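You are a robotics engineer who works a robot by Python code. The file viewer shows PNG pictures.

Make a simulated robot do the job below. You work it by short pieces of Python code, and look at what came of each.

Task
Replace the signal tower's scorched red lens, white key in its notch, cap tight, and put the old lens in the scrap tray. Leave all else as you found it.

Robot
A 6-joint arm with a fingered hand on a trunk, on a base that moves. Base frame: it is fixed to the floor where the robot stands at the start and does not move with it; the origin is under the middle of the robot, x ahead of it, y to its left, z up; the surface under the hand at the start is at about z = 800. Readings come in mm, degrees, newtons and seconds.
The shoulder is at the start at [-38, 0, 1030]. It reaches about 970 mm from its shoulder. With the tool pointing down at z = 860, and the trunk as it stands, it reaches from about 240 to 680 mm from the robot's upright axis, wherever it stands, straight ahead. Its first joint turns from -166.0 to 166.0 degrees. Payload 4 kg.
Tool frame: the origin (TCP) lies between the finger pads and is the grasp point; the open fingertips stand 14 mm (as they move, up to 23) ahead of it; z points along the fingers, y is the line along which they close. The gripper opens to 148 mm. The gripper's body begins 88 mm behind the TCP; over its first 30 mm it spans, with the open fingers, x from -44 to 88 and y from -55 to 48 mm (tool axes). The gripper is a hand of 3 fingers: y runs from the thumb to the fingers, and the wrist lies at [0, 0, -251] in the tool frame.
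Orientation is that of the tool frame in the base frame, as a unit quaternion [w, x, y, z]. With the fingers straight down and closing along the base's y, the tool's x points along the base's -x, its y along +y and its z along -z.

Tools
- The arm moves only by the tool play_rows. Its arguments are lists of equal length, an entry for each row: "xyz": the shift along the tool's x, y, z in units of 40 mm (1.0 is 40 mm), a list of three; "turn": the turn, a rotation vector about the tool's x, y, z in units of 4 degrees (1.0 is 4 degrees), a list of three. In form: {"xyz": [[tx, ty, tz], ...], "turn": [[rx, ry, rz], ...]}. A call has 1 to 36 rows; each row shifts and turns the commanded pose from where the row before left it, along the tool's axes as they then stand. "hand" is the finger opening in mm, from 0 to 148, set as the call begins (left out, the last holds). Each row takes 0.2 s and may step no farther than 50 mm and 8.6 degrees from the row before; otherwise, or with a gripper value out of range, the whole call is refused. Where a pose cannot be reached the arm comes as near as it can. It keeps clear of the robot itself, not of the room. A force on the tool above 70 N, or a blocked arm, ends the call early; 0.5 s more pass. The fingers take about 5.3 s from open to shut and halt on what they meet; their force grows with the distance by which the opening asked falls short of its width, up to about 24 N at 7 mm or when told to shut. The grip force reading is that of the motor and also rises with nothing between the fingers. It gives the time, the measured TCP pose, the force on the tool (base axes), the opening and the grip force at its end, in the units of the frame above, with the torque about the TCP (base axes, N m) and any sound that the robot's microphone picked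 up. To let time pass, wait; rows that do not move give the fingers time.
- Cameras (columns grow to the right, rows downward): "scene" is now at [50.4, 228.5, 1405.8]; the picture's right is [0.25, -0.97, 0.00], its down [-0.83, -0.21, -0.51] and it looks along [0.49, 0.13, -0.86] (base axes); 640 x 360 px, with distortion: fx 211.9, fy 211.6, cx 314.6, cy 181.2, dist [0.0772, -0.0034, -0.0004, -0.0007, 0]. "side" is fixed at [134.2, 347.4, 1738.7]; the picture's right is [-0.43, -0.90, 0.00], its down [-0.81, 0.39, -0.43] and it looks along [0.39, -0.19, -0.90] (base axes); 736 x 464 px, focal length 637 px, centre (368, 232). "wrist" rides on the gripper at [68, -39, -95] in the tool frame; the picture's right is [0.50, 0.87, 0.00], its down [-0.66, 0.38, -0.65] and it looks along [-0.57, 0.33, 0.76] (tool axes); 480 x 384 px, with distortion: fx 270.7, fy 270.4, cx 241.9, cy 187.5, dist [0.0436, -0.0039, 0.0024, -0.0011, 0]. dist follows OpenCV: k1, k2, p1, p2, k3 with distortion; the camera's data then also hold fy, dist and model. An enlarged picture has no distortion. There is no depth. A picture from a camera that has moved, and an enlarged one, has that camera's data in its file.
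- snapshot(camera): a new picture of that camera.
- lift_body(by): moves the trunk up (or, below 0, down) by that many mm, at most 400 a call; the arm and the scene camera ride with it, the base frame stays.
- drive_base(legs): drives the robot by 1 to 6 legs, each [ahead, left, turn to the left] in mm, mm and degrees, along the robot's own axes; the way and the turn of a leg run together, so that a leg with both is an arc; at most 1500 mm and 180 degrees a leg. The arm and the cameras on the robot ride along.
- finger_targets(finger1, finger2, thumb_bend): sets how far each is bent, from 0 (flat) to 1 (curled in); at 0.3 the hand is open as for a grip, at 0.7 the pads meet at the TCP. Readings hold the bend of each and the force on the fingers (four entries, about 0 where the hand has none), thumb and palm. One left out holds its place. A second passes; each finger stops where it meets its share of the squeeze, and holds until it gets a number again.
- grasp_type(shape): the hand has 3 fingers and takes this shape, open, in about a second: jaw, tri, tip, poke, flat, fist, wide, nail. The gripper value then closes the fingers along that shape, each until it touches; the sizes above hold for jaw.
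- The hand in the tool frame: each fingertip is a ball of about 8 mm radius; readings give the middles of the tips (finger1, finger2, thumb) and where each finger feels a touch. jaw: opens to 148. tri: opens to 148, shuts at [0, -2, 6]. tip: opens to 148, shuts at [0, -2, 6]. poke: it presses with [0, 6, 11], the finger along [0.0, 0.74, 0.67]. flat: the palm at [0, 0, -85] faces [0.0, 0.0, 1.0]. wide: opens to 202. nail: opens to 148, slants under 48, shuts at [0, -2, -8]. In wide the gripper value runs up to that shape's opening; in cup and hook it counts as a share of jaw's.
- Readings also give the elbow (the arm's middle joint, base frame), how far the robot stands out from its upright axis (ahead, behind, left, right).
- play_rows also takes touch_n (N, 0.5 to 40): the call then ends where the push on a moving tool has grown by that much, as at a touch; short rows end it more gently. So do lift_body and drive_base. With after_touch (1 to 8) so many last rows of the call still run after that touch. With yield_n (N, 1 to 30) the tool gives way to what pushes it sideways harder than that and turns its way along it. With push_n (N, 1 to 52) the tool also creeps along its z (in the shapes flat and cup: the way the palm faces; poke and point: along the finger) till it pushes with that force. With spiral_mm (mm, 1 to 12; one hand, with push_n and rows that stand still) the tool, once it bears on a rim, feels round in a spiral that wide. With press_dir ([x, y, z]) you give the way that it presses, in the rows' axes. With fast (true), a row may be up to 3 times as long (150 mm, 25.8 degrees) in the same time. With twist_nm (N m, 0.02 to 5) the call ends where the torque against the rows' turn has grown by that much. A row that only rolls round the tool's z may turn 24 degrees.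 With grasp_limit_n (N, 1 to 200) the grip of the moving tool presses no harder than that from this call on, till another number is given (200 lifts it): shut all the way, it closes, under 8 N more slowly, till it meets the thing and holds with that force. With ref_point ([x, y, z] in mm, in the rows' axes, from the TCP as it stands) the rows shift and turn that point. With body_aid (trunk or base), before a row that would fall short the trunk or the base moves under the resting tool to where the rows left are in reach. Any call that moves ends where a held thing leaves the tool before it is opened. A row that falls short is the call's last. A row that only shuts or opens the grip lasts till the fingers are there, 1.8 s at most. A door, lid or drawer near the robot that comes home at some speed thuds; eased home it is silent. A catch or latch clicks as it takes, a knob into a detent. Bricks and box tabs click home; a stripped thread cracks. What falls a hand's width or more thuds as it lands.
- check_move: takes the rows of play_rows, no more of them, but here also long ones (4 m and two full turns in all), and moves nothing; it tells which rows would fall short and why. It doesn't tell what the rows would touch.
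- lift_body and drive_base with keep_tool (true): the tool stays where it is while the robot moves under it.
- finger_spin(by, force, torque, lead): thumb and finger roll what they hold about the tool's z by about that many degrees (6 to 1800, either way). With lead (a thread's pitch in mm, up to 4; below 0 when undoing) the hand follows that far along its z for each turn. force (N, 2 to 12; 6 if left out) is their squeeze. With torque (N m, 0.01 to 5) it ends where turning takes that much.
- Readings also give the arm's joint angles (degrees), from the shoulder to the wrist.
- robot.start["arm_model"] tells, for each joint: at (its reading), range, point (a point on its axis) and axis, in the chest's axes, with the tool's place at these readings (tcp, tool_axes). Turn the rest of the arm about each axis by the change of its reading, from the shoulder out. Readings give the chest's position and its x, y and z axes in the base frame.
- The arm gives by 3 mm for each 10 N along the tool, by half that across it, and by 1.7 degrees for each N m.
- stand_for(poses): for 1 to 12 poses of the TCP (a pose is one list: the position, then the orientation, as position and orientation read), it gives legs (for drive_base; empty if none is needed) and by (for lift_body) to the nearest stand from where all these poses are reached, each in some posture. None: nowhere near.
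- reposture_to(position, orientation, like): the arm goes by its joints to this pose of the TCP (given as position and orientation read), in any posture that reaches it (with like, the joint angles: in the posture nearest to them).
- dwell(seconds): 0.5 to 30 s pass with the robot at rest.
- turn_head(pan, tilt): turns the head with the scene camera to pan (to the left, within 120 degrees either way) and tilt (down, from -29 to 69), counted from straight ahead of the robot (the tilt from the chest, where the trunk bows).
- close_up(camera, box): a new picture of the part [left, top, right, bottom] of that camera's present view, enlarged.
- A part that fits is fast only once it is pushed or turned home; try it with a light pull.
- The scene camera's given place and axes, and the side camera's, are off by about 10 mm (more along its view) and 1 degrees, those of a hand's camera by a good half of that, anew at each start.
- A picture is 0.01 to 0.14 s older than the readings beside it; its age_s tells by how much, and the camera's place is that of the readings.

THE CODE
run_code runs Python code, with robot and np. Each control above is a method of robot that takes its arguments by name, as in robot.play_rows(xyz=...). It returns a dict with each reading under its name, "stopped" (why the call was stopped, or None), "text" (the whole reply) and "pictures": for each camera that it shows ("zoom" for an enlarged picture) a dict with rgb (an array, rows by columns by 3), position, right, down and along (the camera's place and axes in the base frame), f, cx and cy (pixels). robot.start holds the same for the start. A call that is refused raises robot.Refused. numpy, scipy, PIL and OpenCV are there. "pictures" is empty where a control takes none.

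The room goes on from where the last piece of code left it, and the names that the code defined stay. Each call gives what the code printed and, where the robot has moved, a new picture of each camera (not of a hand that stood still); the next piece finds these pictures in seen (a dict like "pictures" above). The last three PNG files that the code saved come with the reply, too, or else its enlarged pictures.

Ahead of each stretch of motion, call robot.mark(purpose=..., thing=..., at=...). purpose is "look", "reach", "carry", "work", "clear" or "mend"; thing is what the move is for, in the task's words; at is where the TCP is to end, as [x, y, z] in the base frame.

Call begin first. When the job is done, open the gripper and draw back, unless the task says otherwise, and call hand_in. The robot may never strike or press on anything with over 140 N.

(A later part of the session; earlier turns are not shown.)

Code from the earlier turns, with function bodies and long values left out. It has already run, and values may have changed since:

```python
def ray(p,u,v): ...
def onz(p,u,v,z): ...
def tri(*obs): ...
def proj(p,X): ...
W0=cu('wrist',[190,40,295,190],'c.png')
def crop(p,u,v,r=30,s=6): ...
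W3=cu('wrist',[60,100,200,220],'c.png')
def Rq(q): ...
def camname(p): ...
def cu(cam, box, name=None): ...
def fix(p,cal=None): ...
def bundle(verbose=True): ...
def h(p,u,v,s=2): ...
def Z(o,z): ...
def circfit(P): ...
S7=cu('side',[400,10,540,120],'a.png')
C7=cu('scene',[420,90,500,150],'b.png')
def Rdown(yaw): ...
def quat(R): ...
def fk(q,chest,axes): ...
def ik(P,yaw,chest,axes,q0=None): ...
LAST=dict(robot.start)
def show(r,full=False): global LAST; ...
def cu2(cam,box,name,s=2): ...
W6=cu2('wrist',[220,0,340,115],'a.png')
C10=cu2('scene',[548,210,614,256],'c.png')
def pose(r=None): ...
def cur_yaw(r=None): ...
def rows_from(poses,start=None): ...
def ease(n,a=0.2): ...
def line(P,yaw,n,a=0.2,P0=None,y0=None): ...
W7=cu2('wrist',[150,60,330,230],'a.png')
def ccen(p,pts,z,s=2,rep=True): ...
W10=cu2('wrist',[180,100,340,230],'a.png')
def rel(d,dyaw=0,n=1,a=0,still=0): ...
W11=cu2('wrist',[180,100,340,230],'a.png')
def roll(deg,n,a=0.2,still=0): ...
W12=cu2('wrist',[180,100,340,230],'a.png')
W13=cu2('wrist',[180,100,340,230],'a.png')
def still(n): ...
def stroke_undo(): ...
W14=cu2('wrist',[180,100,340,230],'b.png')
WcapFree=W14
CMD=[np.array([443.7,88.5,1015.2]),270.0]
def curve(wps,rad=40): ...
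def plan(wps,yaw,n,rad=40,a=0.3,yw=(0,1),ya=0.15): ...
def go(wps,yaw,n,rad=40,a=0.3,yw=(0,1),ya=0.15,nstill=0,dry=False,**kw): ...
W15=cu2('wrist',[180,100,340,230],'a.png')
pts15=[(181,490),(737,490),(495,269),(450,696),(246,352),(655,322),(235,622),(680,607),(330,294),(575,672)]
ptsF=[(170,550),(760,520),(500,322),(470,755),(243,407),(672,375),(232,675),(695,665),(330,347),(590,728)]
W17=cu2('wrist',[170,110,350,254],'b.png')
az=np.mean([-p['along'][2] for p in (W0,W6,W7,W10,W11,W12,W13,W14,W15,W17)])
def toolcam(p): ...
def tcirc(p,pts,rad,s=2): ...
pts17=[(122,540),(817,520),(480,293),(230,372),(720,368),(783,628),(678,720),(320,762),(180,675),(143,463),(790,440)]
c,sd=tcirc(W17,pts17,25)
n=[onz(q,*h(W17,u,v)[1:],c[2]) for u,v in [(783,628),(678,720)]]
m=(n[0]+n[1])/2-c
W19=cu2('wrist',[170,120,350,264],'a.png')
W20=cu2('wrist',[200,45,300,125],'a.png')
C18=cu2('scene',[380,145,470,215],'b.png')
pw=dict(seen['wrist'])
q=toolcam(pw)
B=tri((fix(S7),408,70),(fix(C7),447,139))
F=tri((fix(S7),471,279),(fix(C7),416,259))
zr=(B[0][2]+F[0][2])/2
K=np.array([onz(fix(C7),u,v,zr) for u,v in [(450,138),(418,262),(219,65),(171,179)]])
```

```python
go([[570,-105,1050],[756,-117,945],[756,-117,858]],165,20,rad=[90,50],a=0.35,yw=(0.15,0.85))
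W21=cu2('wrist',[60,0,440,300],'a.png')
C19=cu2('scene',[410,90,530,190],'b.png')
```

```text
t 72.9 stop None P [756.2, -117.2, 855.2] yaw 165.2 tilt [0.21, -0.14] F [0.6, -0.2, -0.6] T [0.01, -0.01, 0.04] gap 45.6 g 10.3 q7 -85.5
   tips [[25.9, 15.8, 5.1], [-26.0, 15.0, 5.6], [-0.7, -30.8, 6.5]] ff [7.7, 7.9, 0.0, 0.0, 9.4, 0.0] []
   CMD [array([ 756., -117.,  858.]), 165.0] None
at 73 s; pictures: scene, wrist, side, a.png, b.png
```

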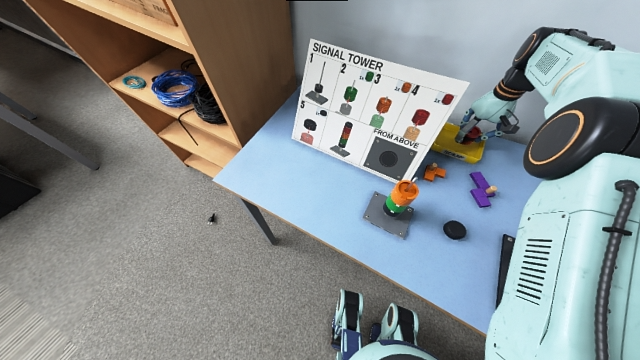

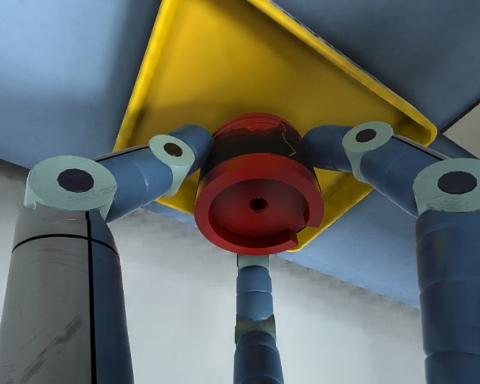

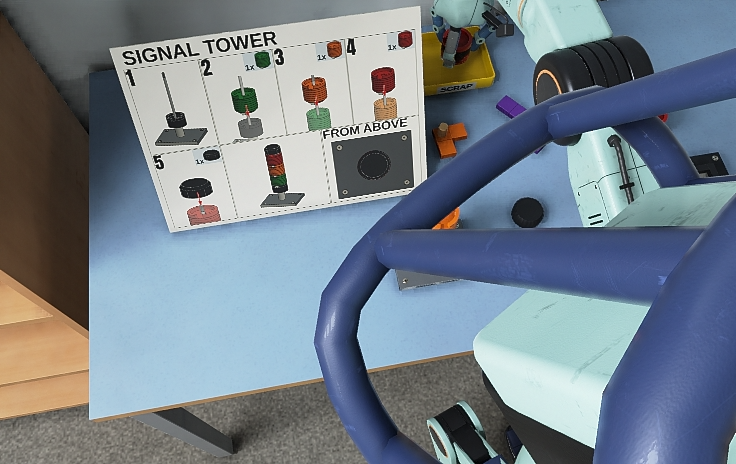

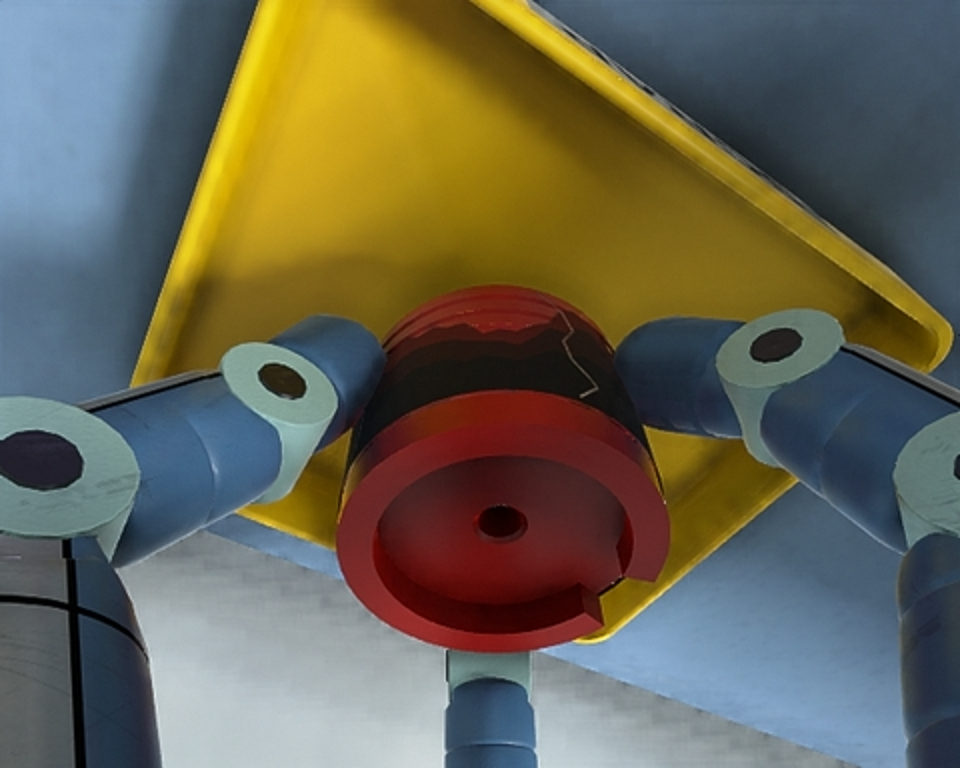

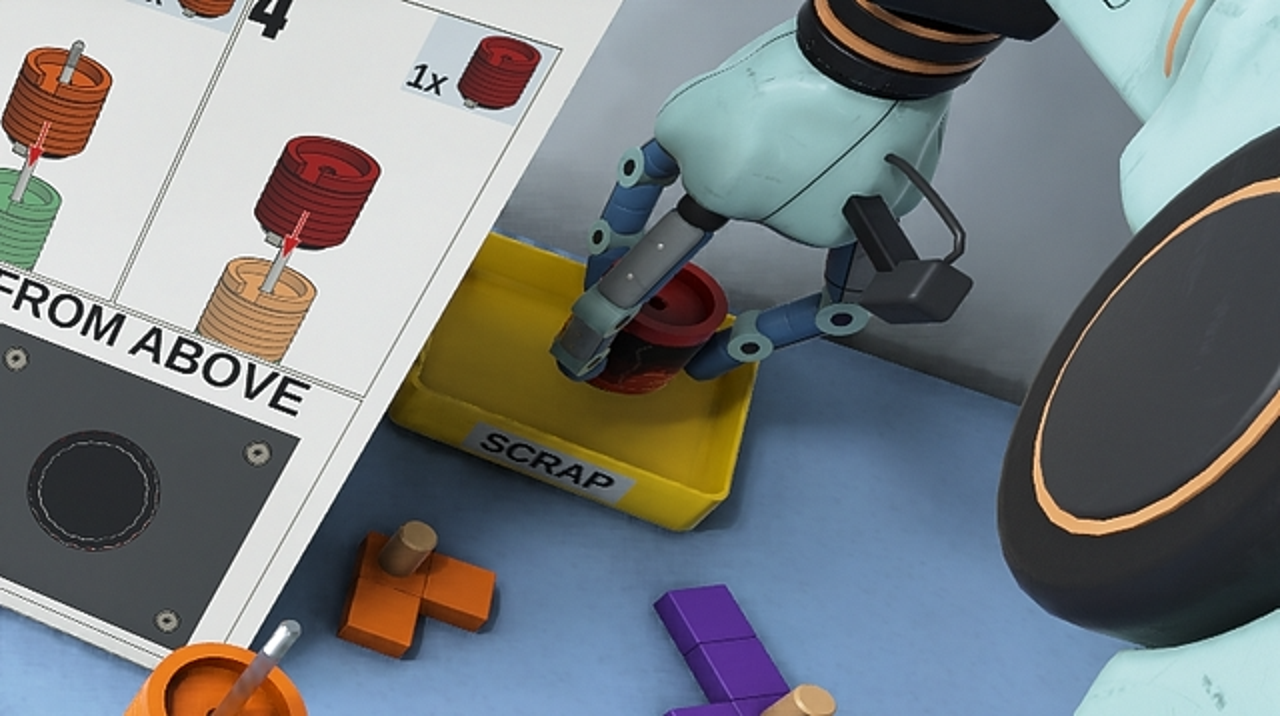

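```python
r=go([[756,-117,820]],165,10,a=0,touch_n=3)
assert r['stopped'] and 822<r['position'][2]<836
robot.mark(purpose='clear',thing="scorched red lens",at=[756,-117,float(CMD[0][2])])
show(robot.play_rows(**still(1),hand=64))
W22=cu2('wrist',[60,0,440,300],'a.png')
pts=[Z(h(C10,u,v),846) for u,v in [(664,180),(753,201),(940,410),(840,487),(578,250),(650,395),(870,295),(610,192)]]
c,rr,s=circfit(pts);m=(pts[0]+pts[1])/2;print(c,rr,s,np.degrees(np.arctan2(*(m[:2]-c)[::-1])))
```

```text
t 75.3 stop stopped in row 9: the force on the tool changed by as much as was asked; the commanded pose now lies on the row's line, as far along as the tool got P [755.7, -116.7, 828.5] yaw 165.2 tilt [0.31, -0.27] F [0.4, -0.5, 0.5] T [-0.02, 0.0, 0.03] gap 45.6 g 9.6 q7 -85.4
   tips [[26.4, 15.4, 4.6], [-26.0, 15.0, 5.6], [-0.7, -30.8, 6.5]] ff [8.8, 8.1, 0.0, 0.0, 10.3, 0.0] []
   CMD [array([ 756. , -117. ,  828.5]), 165.0] None
t 76.3 stop None P [755.6, -116.7, 828.3] yaw 165.2 tilt [0.21, -0.14] F [0.3, -0.1, -0.6] T [-0.03, -0.04, -0.01] gap 64.3 g 0.1 q7 -85.4
   tips [[35.2, 20.2, 6.1], [-35.3, 19.3, 6.2], [-0.3, -40.2, 6.1]] ff [0.1, 0.1, 0.0, 0.0, 0.0, 0.0] []
[ 500.9 -352.5] 24.61 0.74 -1.904110211404483
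at 76 s; pictures: scene, wrist, side, a.png
```

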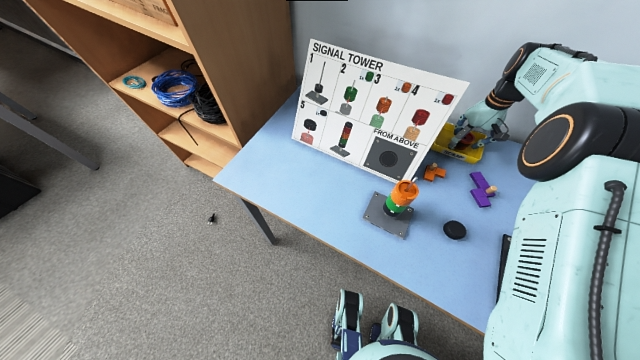

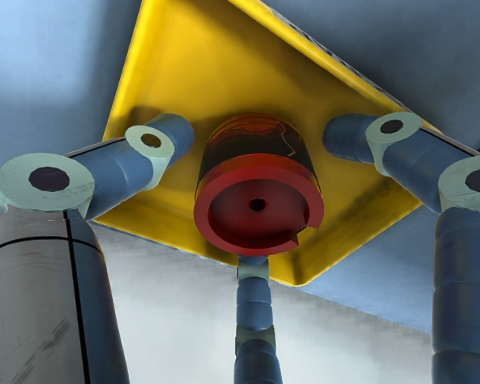

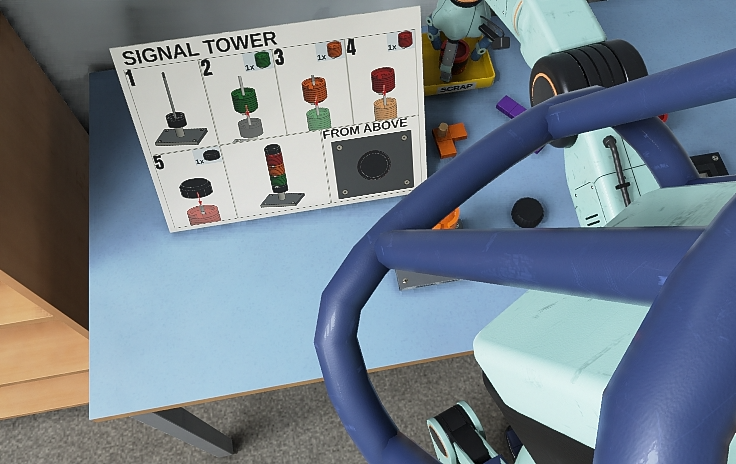

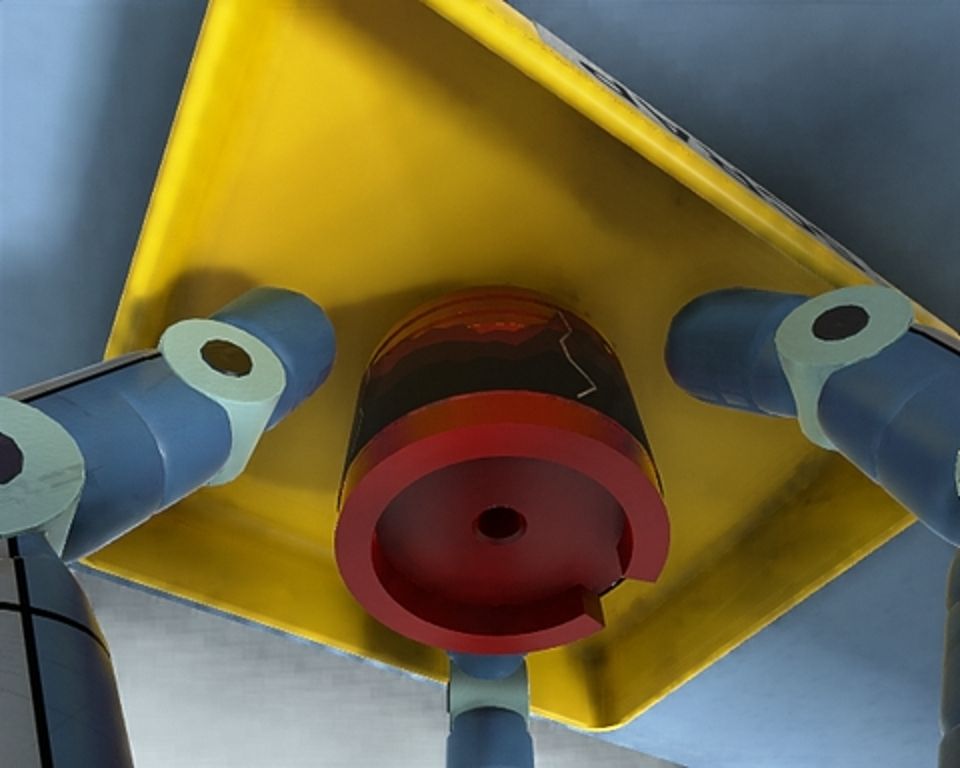

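```python
robot.mark(purpose='reach',thing="new red lens",at=[501,-352,826])
go([[756,-117,920],[501,-352,925],[501,-352,872]],86.5,19,rad=[45,45],a=0.35,yw=(0.33,1))
W23=cu2('wrist',[180,70,330,200],'a.png')
```

```text
t 80.4 stop None P [502.0, -352.3, 873.0] yaw 86.6 tilt [0.08, -0.08] F [1.3, 0.5, -1.0] T [-0.01, -0.04, -0.01] gap 64.1 g 0.0 q7 -42.4
   tips [[35.2, 20.2, 6.1], [-35.3, 19.3, 6.2], [-0.3, -40.2, 6.1]] ff [0.1, 0.1, 0.0, 0.0, 0.1, 0.0] []
   CMD [array([ 501., -352.,  872.]), 86.5] None
at 80 s; pictures: scene, wrist, side, a.png
```

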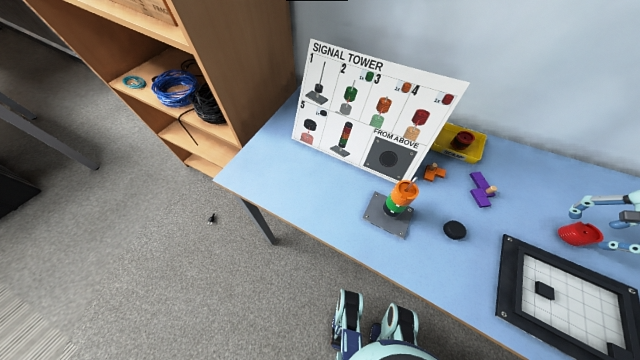

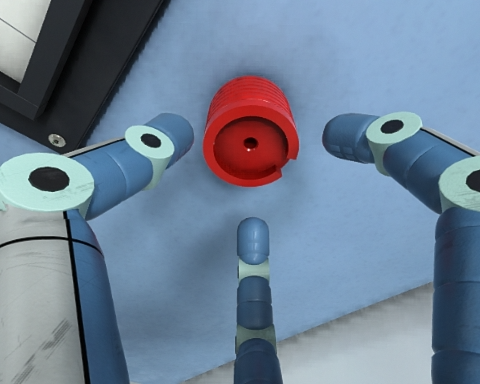

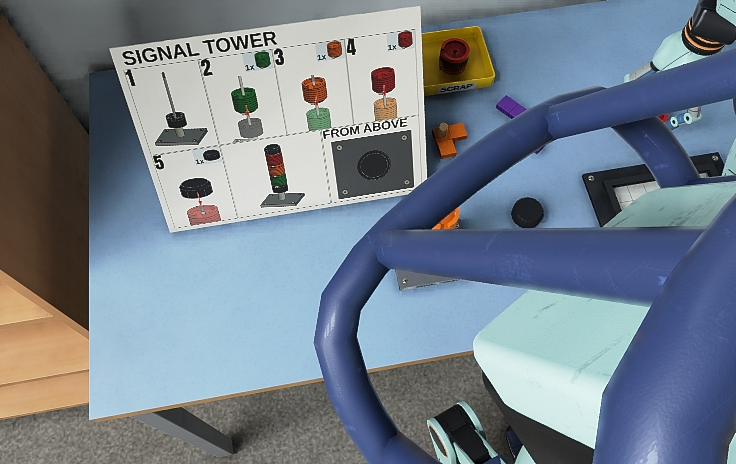

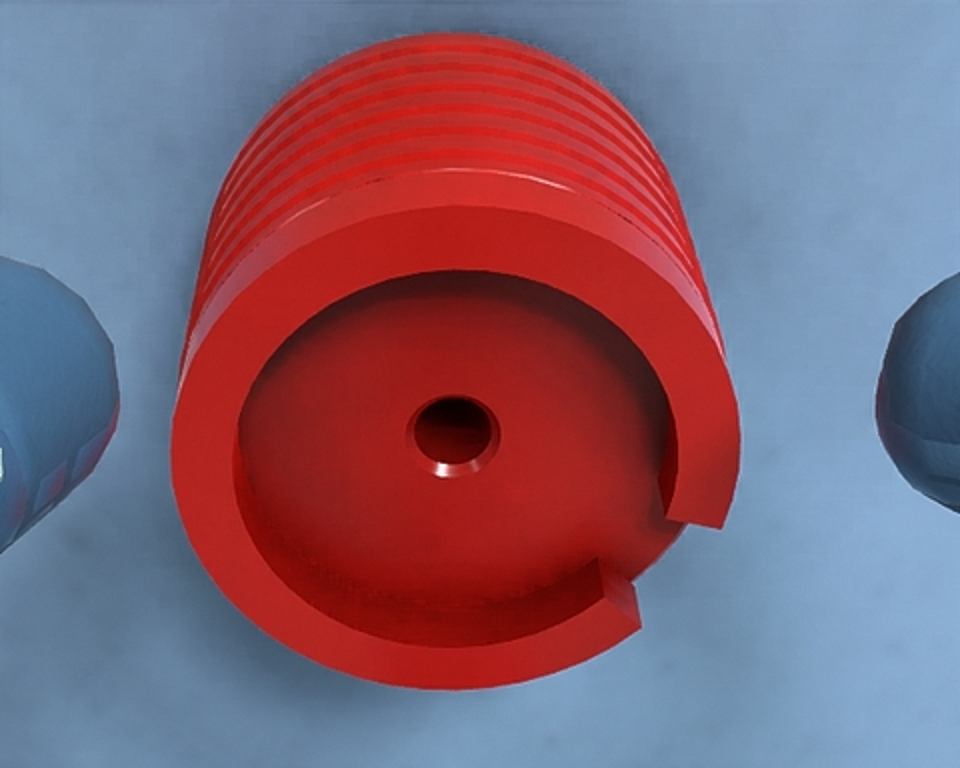

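```python
def lens(p,pts):
    c,sd=tcirc(p,pts,25);q=toolcam(p);n=[onz(q,*h(p,u,v)[1:],c[2]) for u,v in pts[:2]];m=(n[0]+n[1])/2-c
    a=np.degrees(np.arctan2(m[1],m[0]));print('lens',np.round(c,2).tolist(),sd,'notch',round(a,1));return c,a
cref,aref=lens(W19,[(795,572),(690,667),(129,490),(826,465),(485,234),(230,318),(725,306),(460,723),(220,655),(600,704)])
c,a=lens(W23,[(723,529),(641,628),(171,455),(740,440),(460,205),(250,281),(668,281),(450,689),(250,620),(560,671)])
d=Rdown(CMD[1])@(c-cref);print(d,a-aref)
assert np.linalg.norm(d[:2])<5
tgt=CMD[0]+d
go([[tgt[0],tgt[1],860],tgt],CMD[1]-(a-aref),7,rad=8,a=0.35)
W24=cu2('wrist',[170,120,350,264],'a.png')
```

```text
lens [0.33, -0.28, -20.46] 0.14 notch 88.4
lens [-1.3, -1.4, 27.58] 0.07 notch 88.0
[ -1.2  -1.6 -48. ] -0.3646495195475552
t 82.2 stop None P [499.7, -353.3, 824.1] yaw 86.6 tilt [0.08, -0.08] F [0.0, -0.4, -0.4] T [0.0, 0.0, 0.0] gap 64.1 g 0.1 q7 -43.3
   tips [[35.2, 20.2, 6.1], [-35.3, 19.3, 6.2], [-0.3, -40.2, 6.1]] ff [0.0, 0.0, 0.0, 0.0, 0.1, 0.0] []
   CMD [array([ 499.8, -353.6,  824. ]), 86.86464951954756] None
at 82 s; pictures: scene, wrist, side, a.png
```

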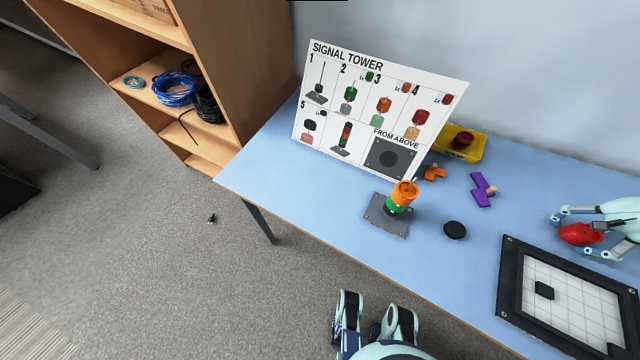

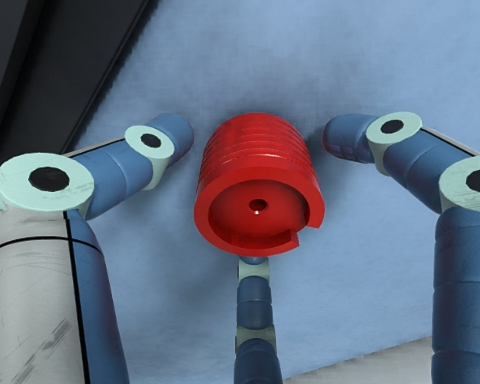

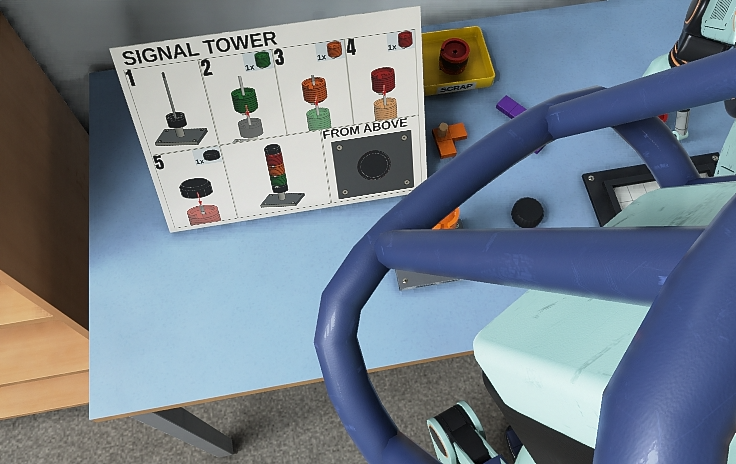

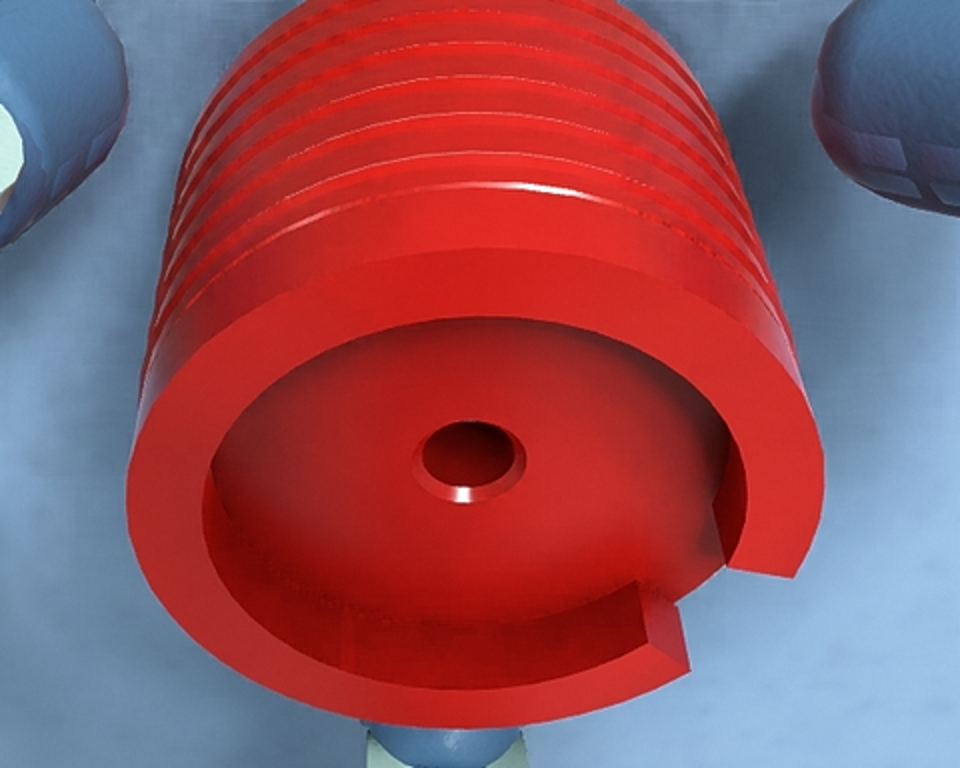

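```python
show(robot.play_rows(**still(3),hand=0,grasp_limit_n=10))
assert 42<LAST['finger_gap']<51 and LAST['grasp_force']>7
robot.mark(purpose='carry',thing="new red lens",at=[443.8,88.7,976])
go([[CMD[0][0],CMD[0][1],930],[456,-50,1055],[443.8,88.7,1050]],255,26,rad=[70,70],a=0.3,yw=(0.1,1),ya=0.12)
W25=cu2('wrist',[170,120,350,264],'a.png')
W26=cu2('wrist',[200,45,300,125],'b.png')
C20=cu2('scene',[380,145,470,215],'c.png')
```

```text
t 83.7 stop None P [499.6, -353.4, 824.0] yaw 86.6 tilt [0.08, -0.08] F [0.5, 0.2, -0.7] T [0.0, 0.02, -0.03] gap 46.5 g 10.1 q7 -43.3
   tips [[28.3, 16.6, 5.1], [-25.0, 14.7, 6.1], [0.3, -30.8, 5.2]] ff [8.0, 8.3, 0.0, 0.0, 8.4, 0.1] []
t 89.2 stop None P [442.4, 89.8, 1048.3] yaw -104.7 tilt [-0.02, -0.16] F [-0.7, 0.2, -1.2] T [0.0, 0.0, -0.03] gap 46.5 g 10.2 q7 -148.2
   tips [[27.0, 16.2, 5.7], [-24.8, 13.8, 4.7], [0.3, -30.8, 5.2]] ff [8.3, 8.5, 0.0, 0.1, 9.1, 0.0] []
   CMD [array([ 443.8,   88.7, 1050. ]), 255.0] None
at 89 s; pictures: scene, wrist, side, a.png, b.png, c.png
```

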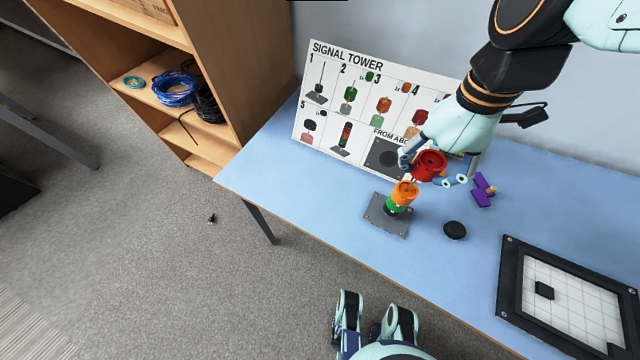

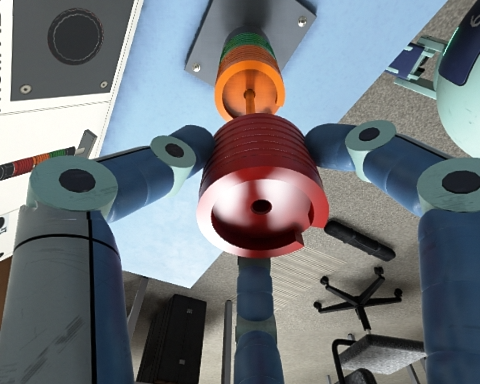

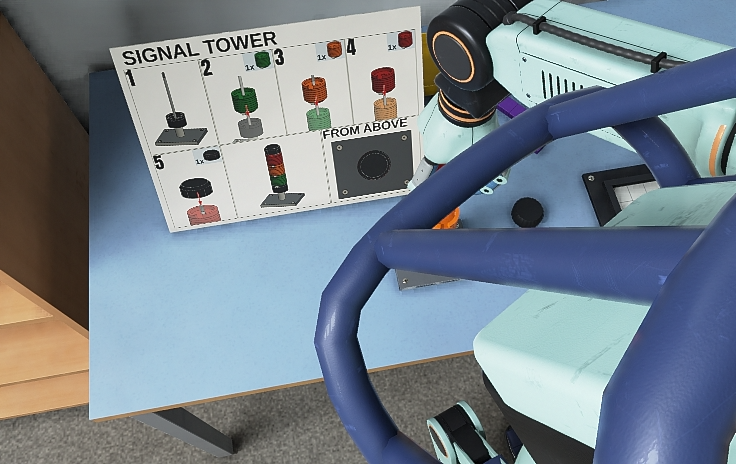

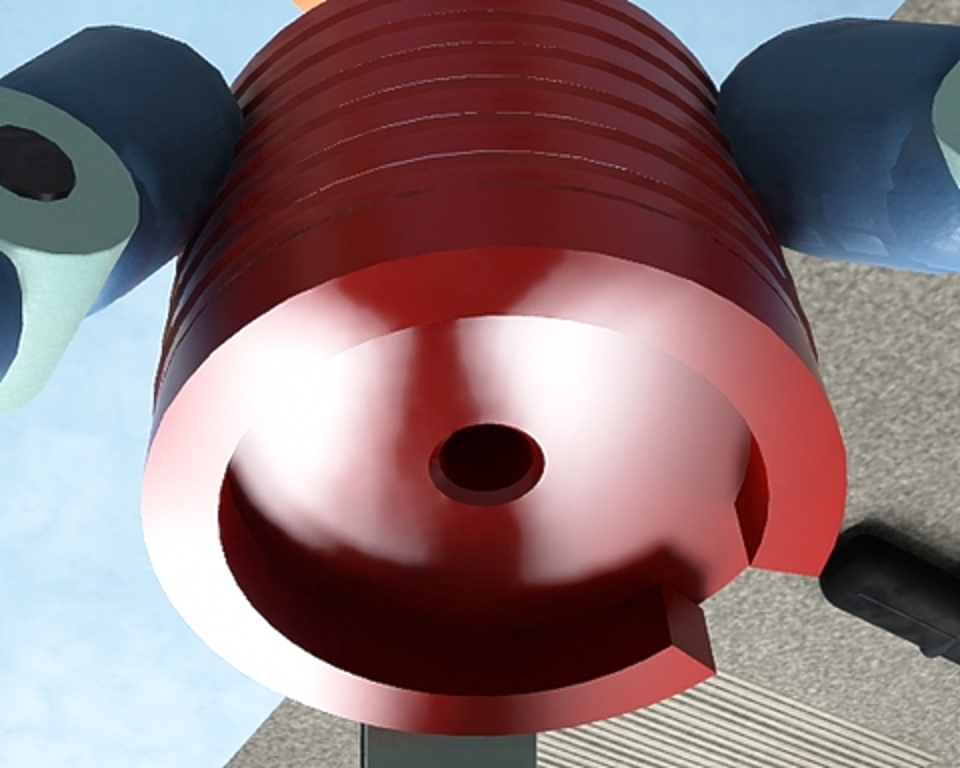

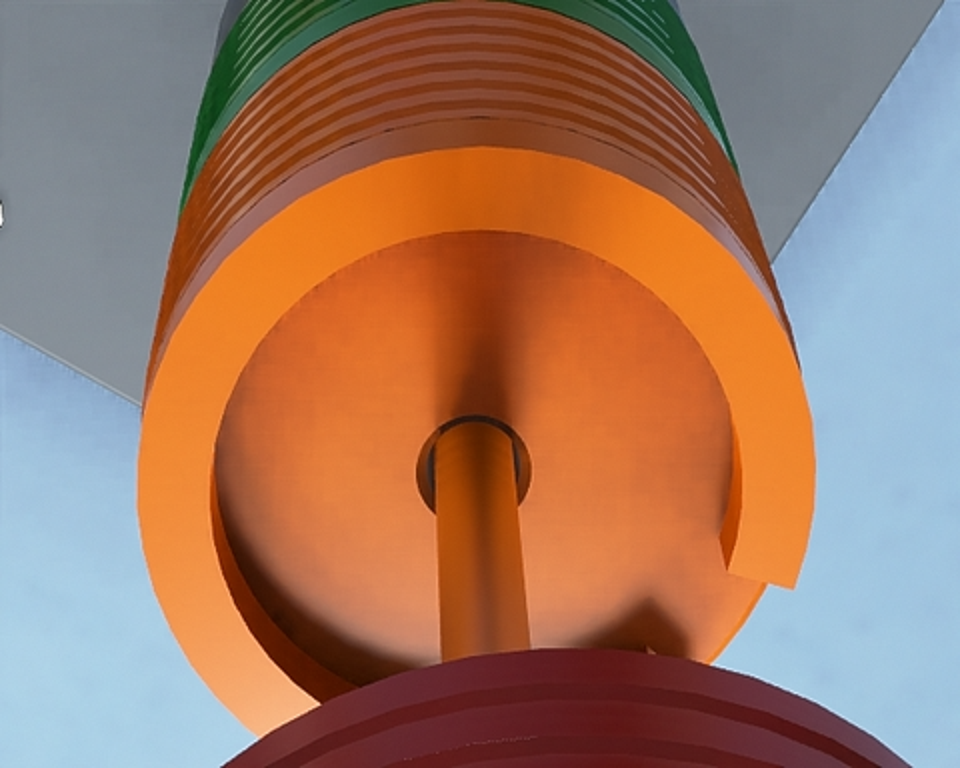

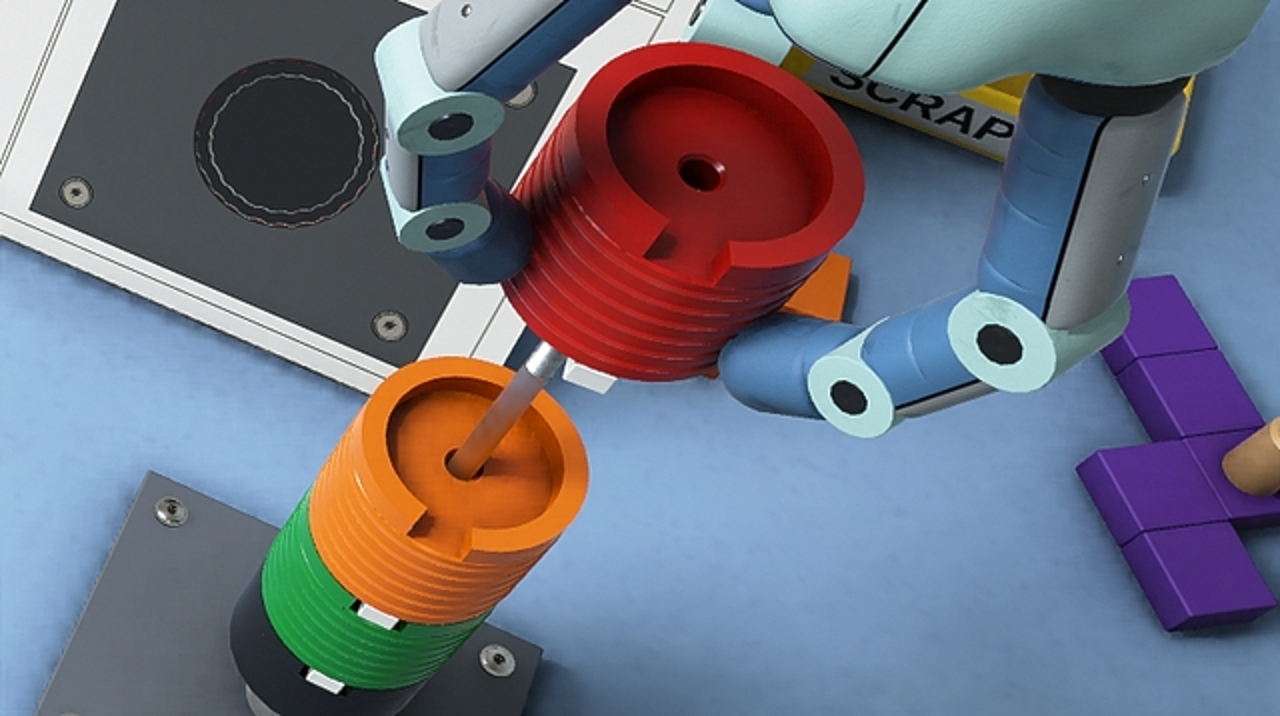

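```python
cn,an=lens(W25,[(820,577),(716,673),(141,500),(847,480),(505,246),(245,328),(745,320),(480,735),(235,667),(620,715)])
o_ref=[(798,600),(139,495),(818,490),(485,160),(235,256),(725,255),(237,722),(165,625)]
o_now=[(795,589),(137,482),(815,477),(483,146),(233,243),(723,243),(255,730),(163,613)]
a_,_=tcirc(W20,o_ref,25);b_,_=tcirc(W26,o_now,25);print(np.round(a_,2).tolist(),np.round(b_,2).tolist())
print('hole',onz(toolcam(W20),*h(W20,476,484)[1:],100),onz(toolcam(W26),*h(W26,473.5,471)[1:],100))
# scene: hole and key, old and new
print(Z(h(C20,703,173),1064.5)-Z(h(C18,696,172),1064), Z(h(C20,605,393),1023.5)-Z(h(C18,594,390),1023))
print('wrist corr',Rdown(255)@((b_-a_)-(cn-cref)))
```

```text
lens [0.94, 0.65, -21.7] 0.16 notch 86.2
[-0.86, -0.26, 94.26] [-0.38, -0.77, 94.87]
hole [ -0.8  -0.3 100. ] [ -0.1  -1.  100. ]
[-0.3 -1.   0.5] [-0.5 -1.8  0.5]
wrist corr [ 1.4 -0.2 -1.8]
at 89 s; pictures: none, as the robot has not moved
```

```python
r=go([[445.0,88.9,1038],[445.0,88.9,968]],252.9,18,rad=4,a=0.05,yw=(0,0.17),touch_n=5)
W27=cu2('wrist',[170,120,350,264],'a.png')
C21=cu2('scene',[380,160,450,215],'c.png')
```

```text
t 93.4 stop stopped in row 18: the force on the tool changed by as much as was asked; the commanded pose now lies on the row's line, as far along as the tool got P [444.1, 89.4, 972.7] yaw -107.0 tilt [0.07, -0.09] F [1.6, -0.5, 1.7] T [0.02, -0.04, 0.02] gap 46.3 g 10.1 q7 -145.9
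   tips [[27.0, 16.2, 5.7], [-25.5, 14.1, 6.3], [0.3, -30.8, 5.2]] ff [9.2, 9.3, 0.0, 0.0, 9.9, 0.0] []
   CMD [array([445. ,  88.9, 972.7]), 253.00651119872225] None
at 93 s; pictures: scene, wrist, side, a.png, c.png
```

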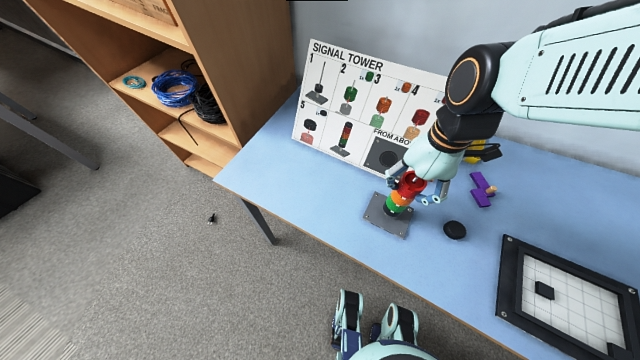

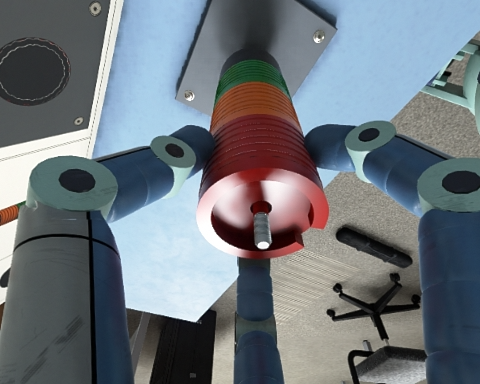

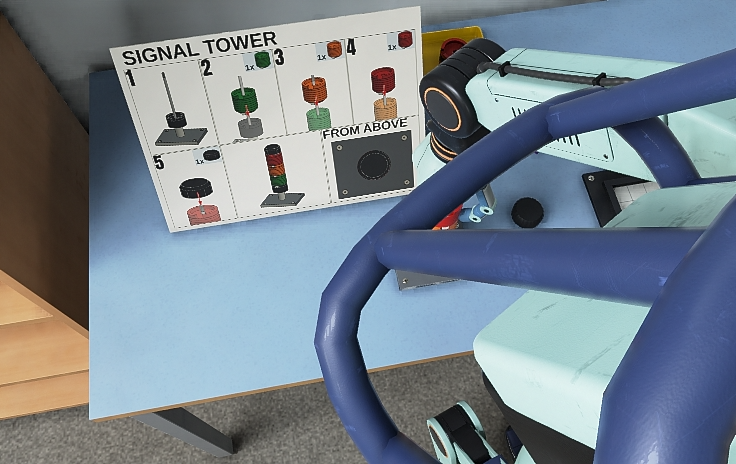

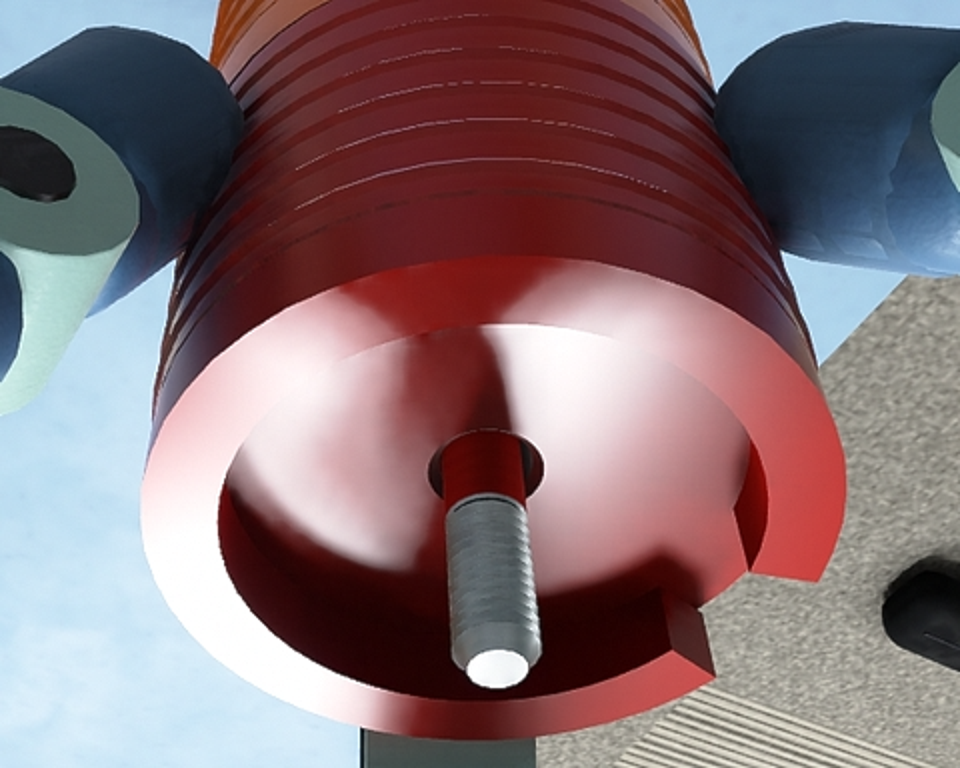

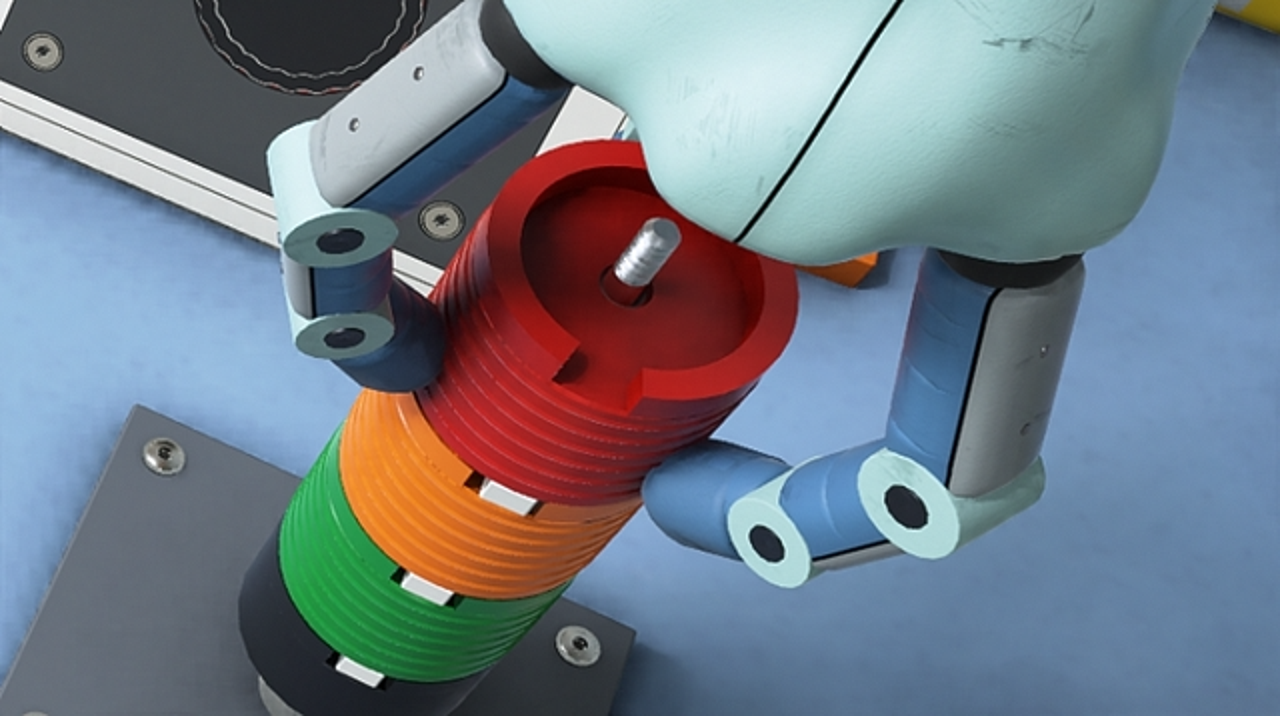

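```python
cn2,_=lens(W27,[(818,582),(714,678),(140,507),(846,487),(505,255),(245,336),(745,329),(480,740),(235,673),(620,720)])
print('axis in CMD frame',CMD[0]+Rdown(CMD[1])@cn2)
robot.mark(purpose='clear',thing="new red lens",at=[445,89,973])
show(robot.play_rows(**still(1),hand=64))
assert LAST['finger_gap']>58
robot.mark(purpose='reach',thing="signal tower's cap",at=[440,-85,816])
go([[445,88.9,1052],[440,-85,1052],[440,-85,819]],230,22,rad=[28,90],a=0.45,yw=(0.25,0.6))
W28=cu2('wrist',[180,100,340,230],'a.png')
C22=cu2('scene',[380,160,450,215],'c.png')
```

```text
lens [0.42, 0.87, -21.8] 0.15 notch 86.0
axis in CMD frame [444.   88.8 994.5]
t 94.5 stop None P [444.1, 89.3, 972.2] yaw -107.0 tilt [-0.02, -0.16] F [-0.5, -0.2, -0.9] T [-0.02, 0.01, -0.01] gap 64.0 g 0.0 q7 -145.9
   tips [[33.9, 19.8, 6.3], [-33.6, 20.2, 6.1], [-0.5, -40.1, 5.9]] ff [0.0, 0.0, 0.0, 0.0, 0.0, 0.0] []
t 99.2 stop None P [438.8, -87.0, 818.7] yaw -130.1 tilt [-0.1, -0.05] F [0.1, 0.3, 0.3] T [0.01, 0.0, 0.0] gap 63.4 g 0.0 q7 -158.2
   tips [[33.9, 19.8, 6.3], [-33.6, 20.2, 6.1], [-0.5, -40.1, 5.9]] ff [0.1, 0.0, 0.0, 0.0, 0.0, 0.1] []
   CMD [array([440., -85., 819.]), 230.0] None
at 99 s; pictures: scene, wrist, side, a.png, c.png
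```

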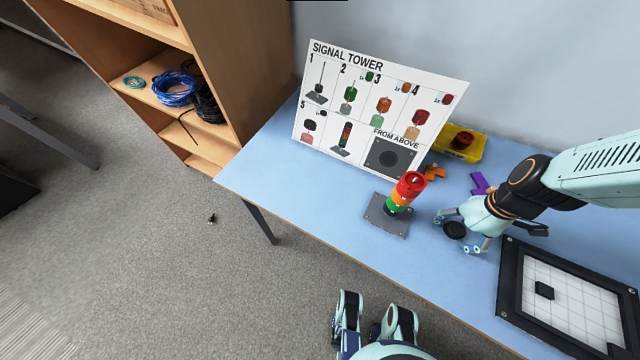

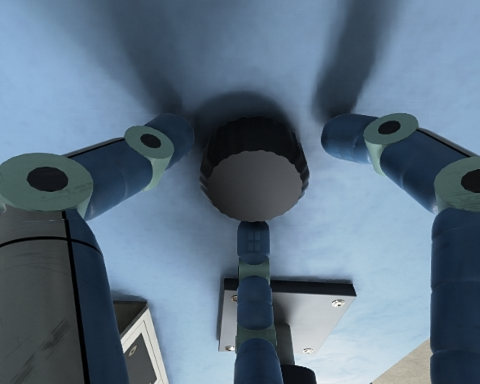

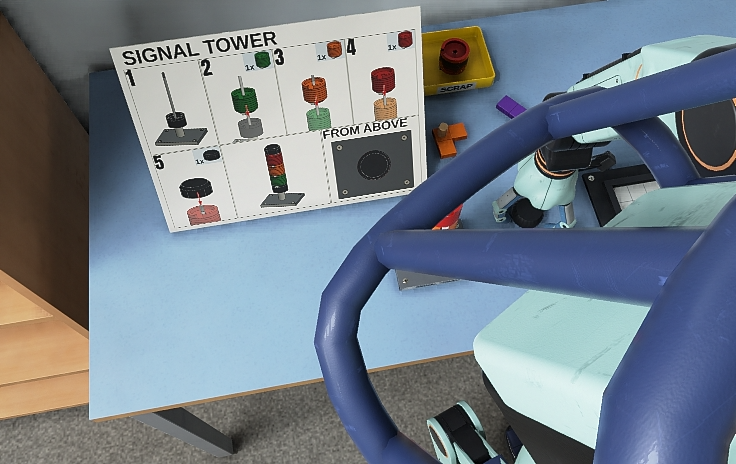

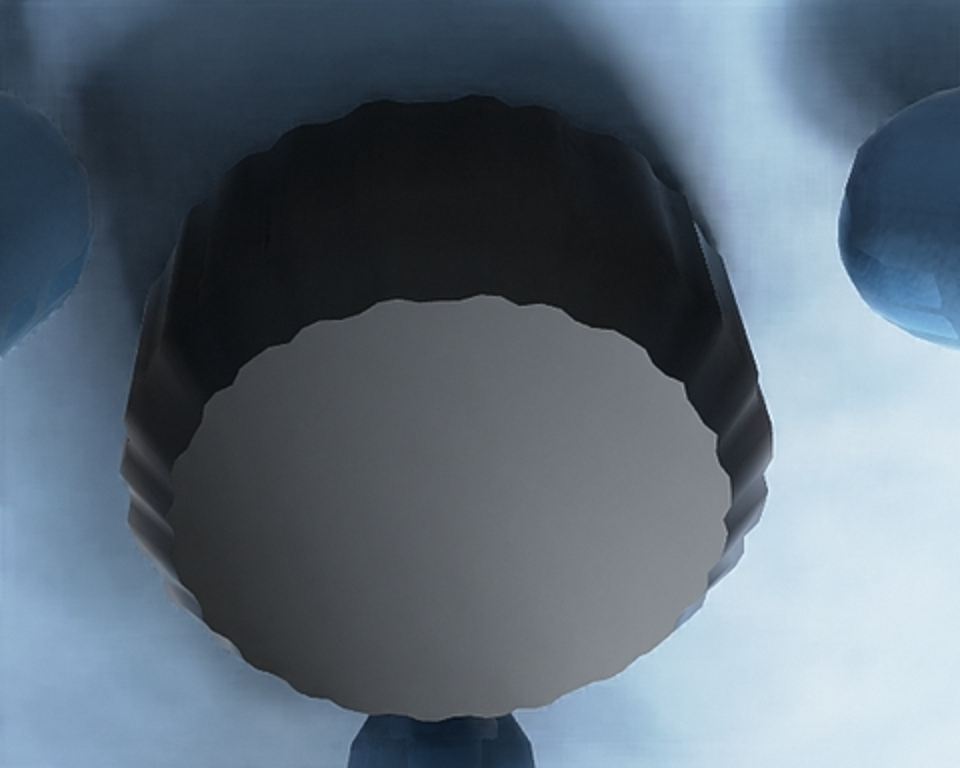

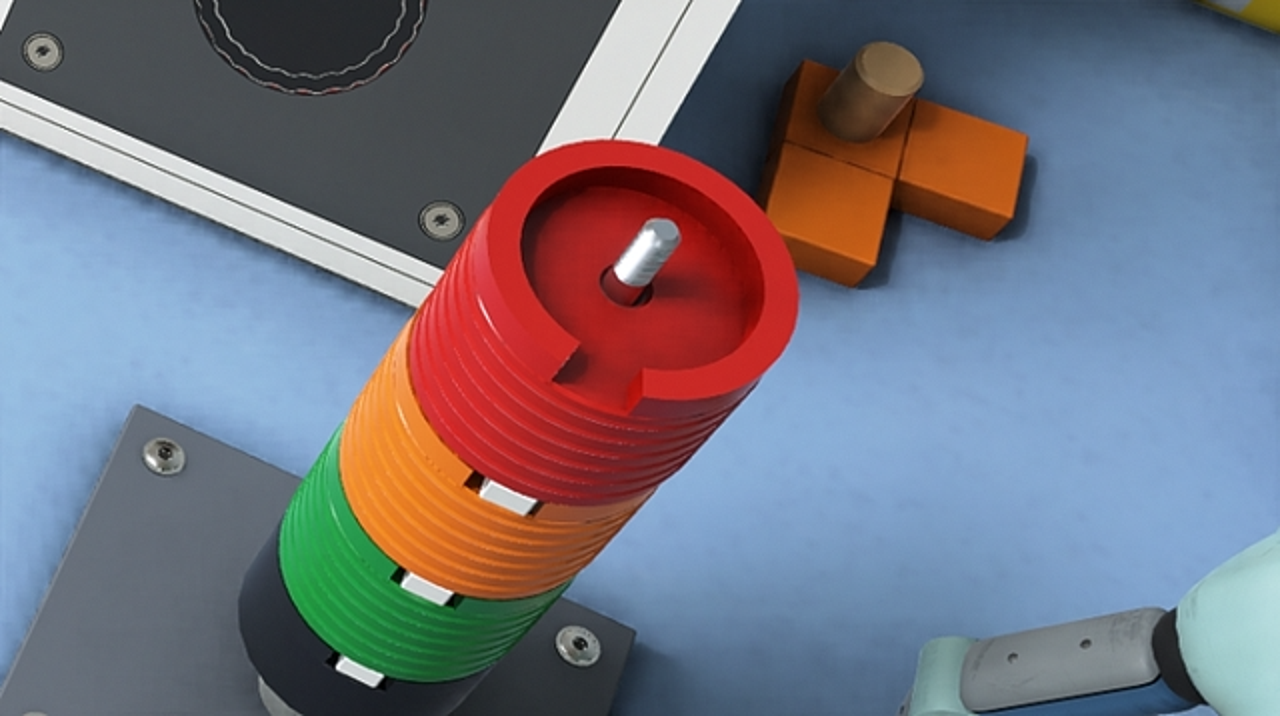

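```python
c,sd=tcirc(W28,[(168,515),(732,490),(488,294),(440,719),(236,379),(648,348),(222,646),(672,632),(322,320),(565,696)],20.72);print(c,sd)
d=Rdown(230)@(c-[0,0,-7]);print(d)
go([CMD[0]+d],230,1,a=0,nstill=3,hand=0,grasp_limit_n=10)
if LAST['grasp_force']<7: show(robot.play_rows(**still(3)))
W29=cu2('wrist',[180,100,340,230],'a.png')
assert 42<LAST['finger_gap']<51 and LAST['grasp_force']>7
robot.mark(purpose='carry',thing="signal tower's cap",at=[443.9,88.8,1012])
go([[CMD[0][0],CMD[0][1],1050],[443.9,88.8,1050],[443.9,88.8,1035]],270,19,rad=[90,25],a=0.4,yw=(0.5,0.95))
W30=cu2('wrist',[180,100,340,230],'b.png')
W31=cu2('wrist',[190,60,320,164],'a.png')
C23=cu2('scene',[370,145,460,225],'c.png')
```

```text
[-1.1 -0.6 -3.3] 0.22
[ 1.1  0.5 -3.7]
t 100.5 stop None P [440.8, -85.1, 815.3] yaw -130.1 tilt [-0.1, -0.05] F [0.6, 0.4, 0.2] T [0.01, 0.0, 0.03] gap 45.0 g 10.3 q7 -158.1
   tips [[25.8, 13.7, 5.7], [-27.3, 15.4, 5.9], [-0.3, -29.7, 5.3]] ff [6.7, 6.7, 0.0, 0.0, 6.4, 0.0] []
   CMD [array([441.1, -84.5, 815.3]), 230.0] [-0.34, -0.13, 0.52]
t 104.6 stop None P [442.3, 87.7, 1034.4] yaw -90.2 tilt [-0.24, -0.24] F [0.2, 0.0, -0.5] T [-0.01, -0.01, -0.04] gap 45.5 g 10.2 q7 -163.1
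   tips [[24.5, 15.6, 5.8], [-26.0, 13.7, 5.2], [-0.3, -29.7, 5.3]] ff [8.7, 9.5, 0.0, 0.0, 8.3, 0.0] []
   CMD [array([ 443.9,   88.8, 1035. ]), 270.0] None
at 105 s; pictures: scene, wrist, side, b.png, a.png, c.png
```

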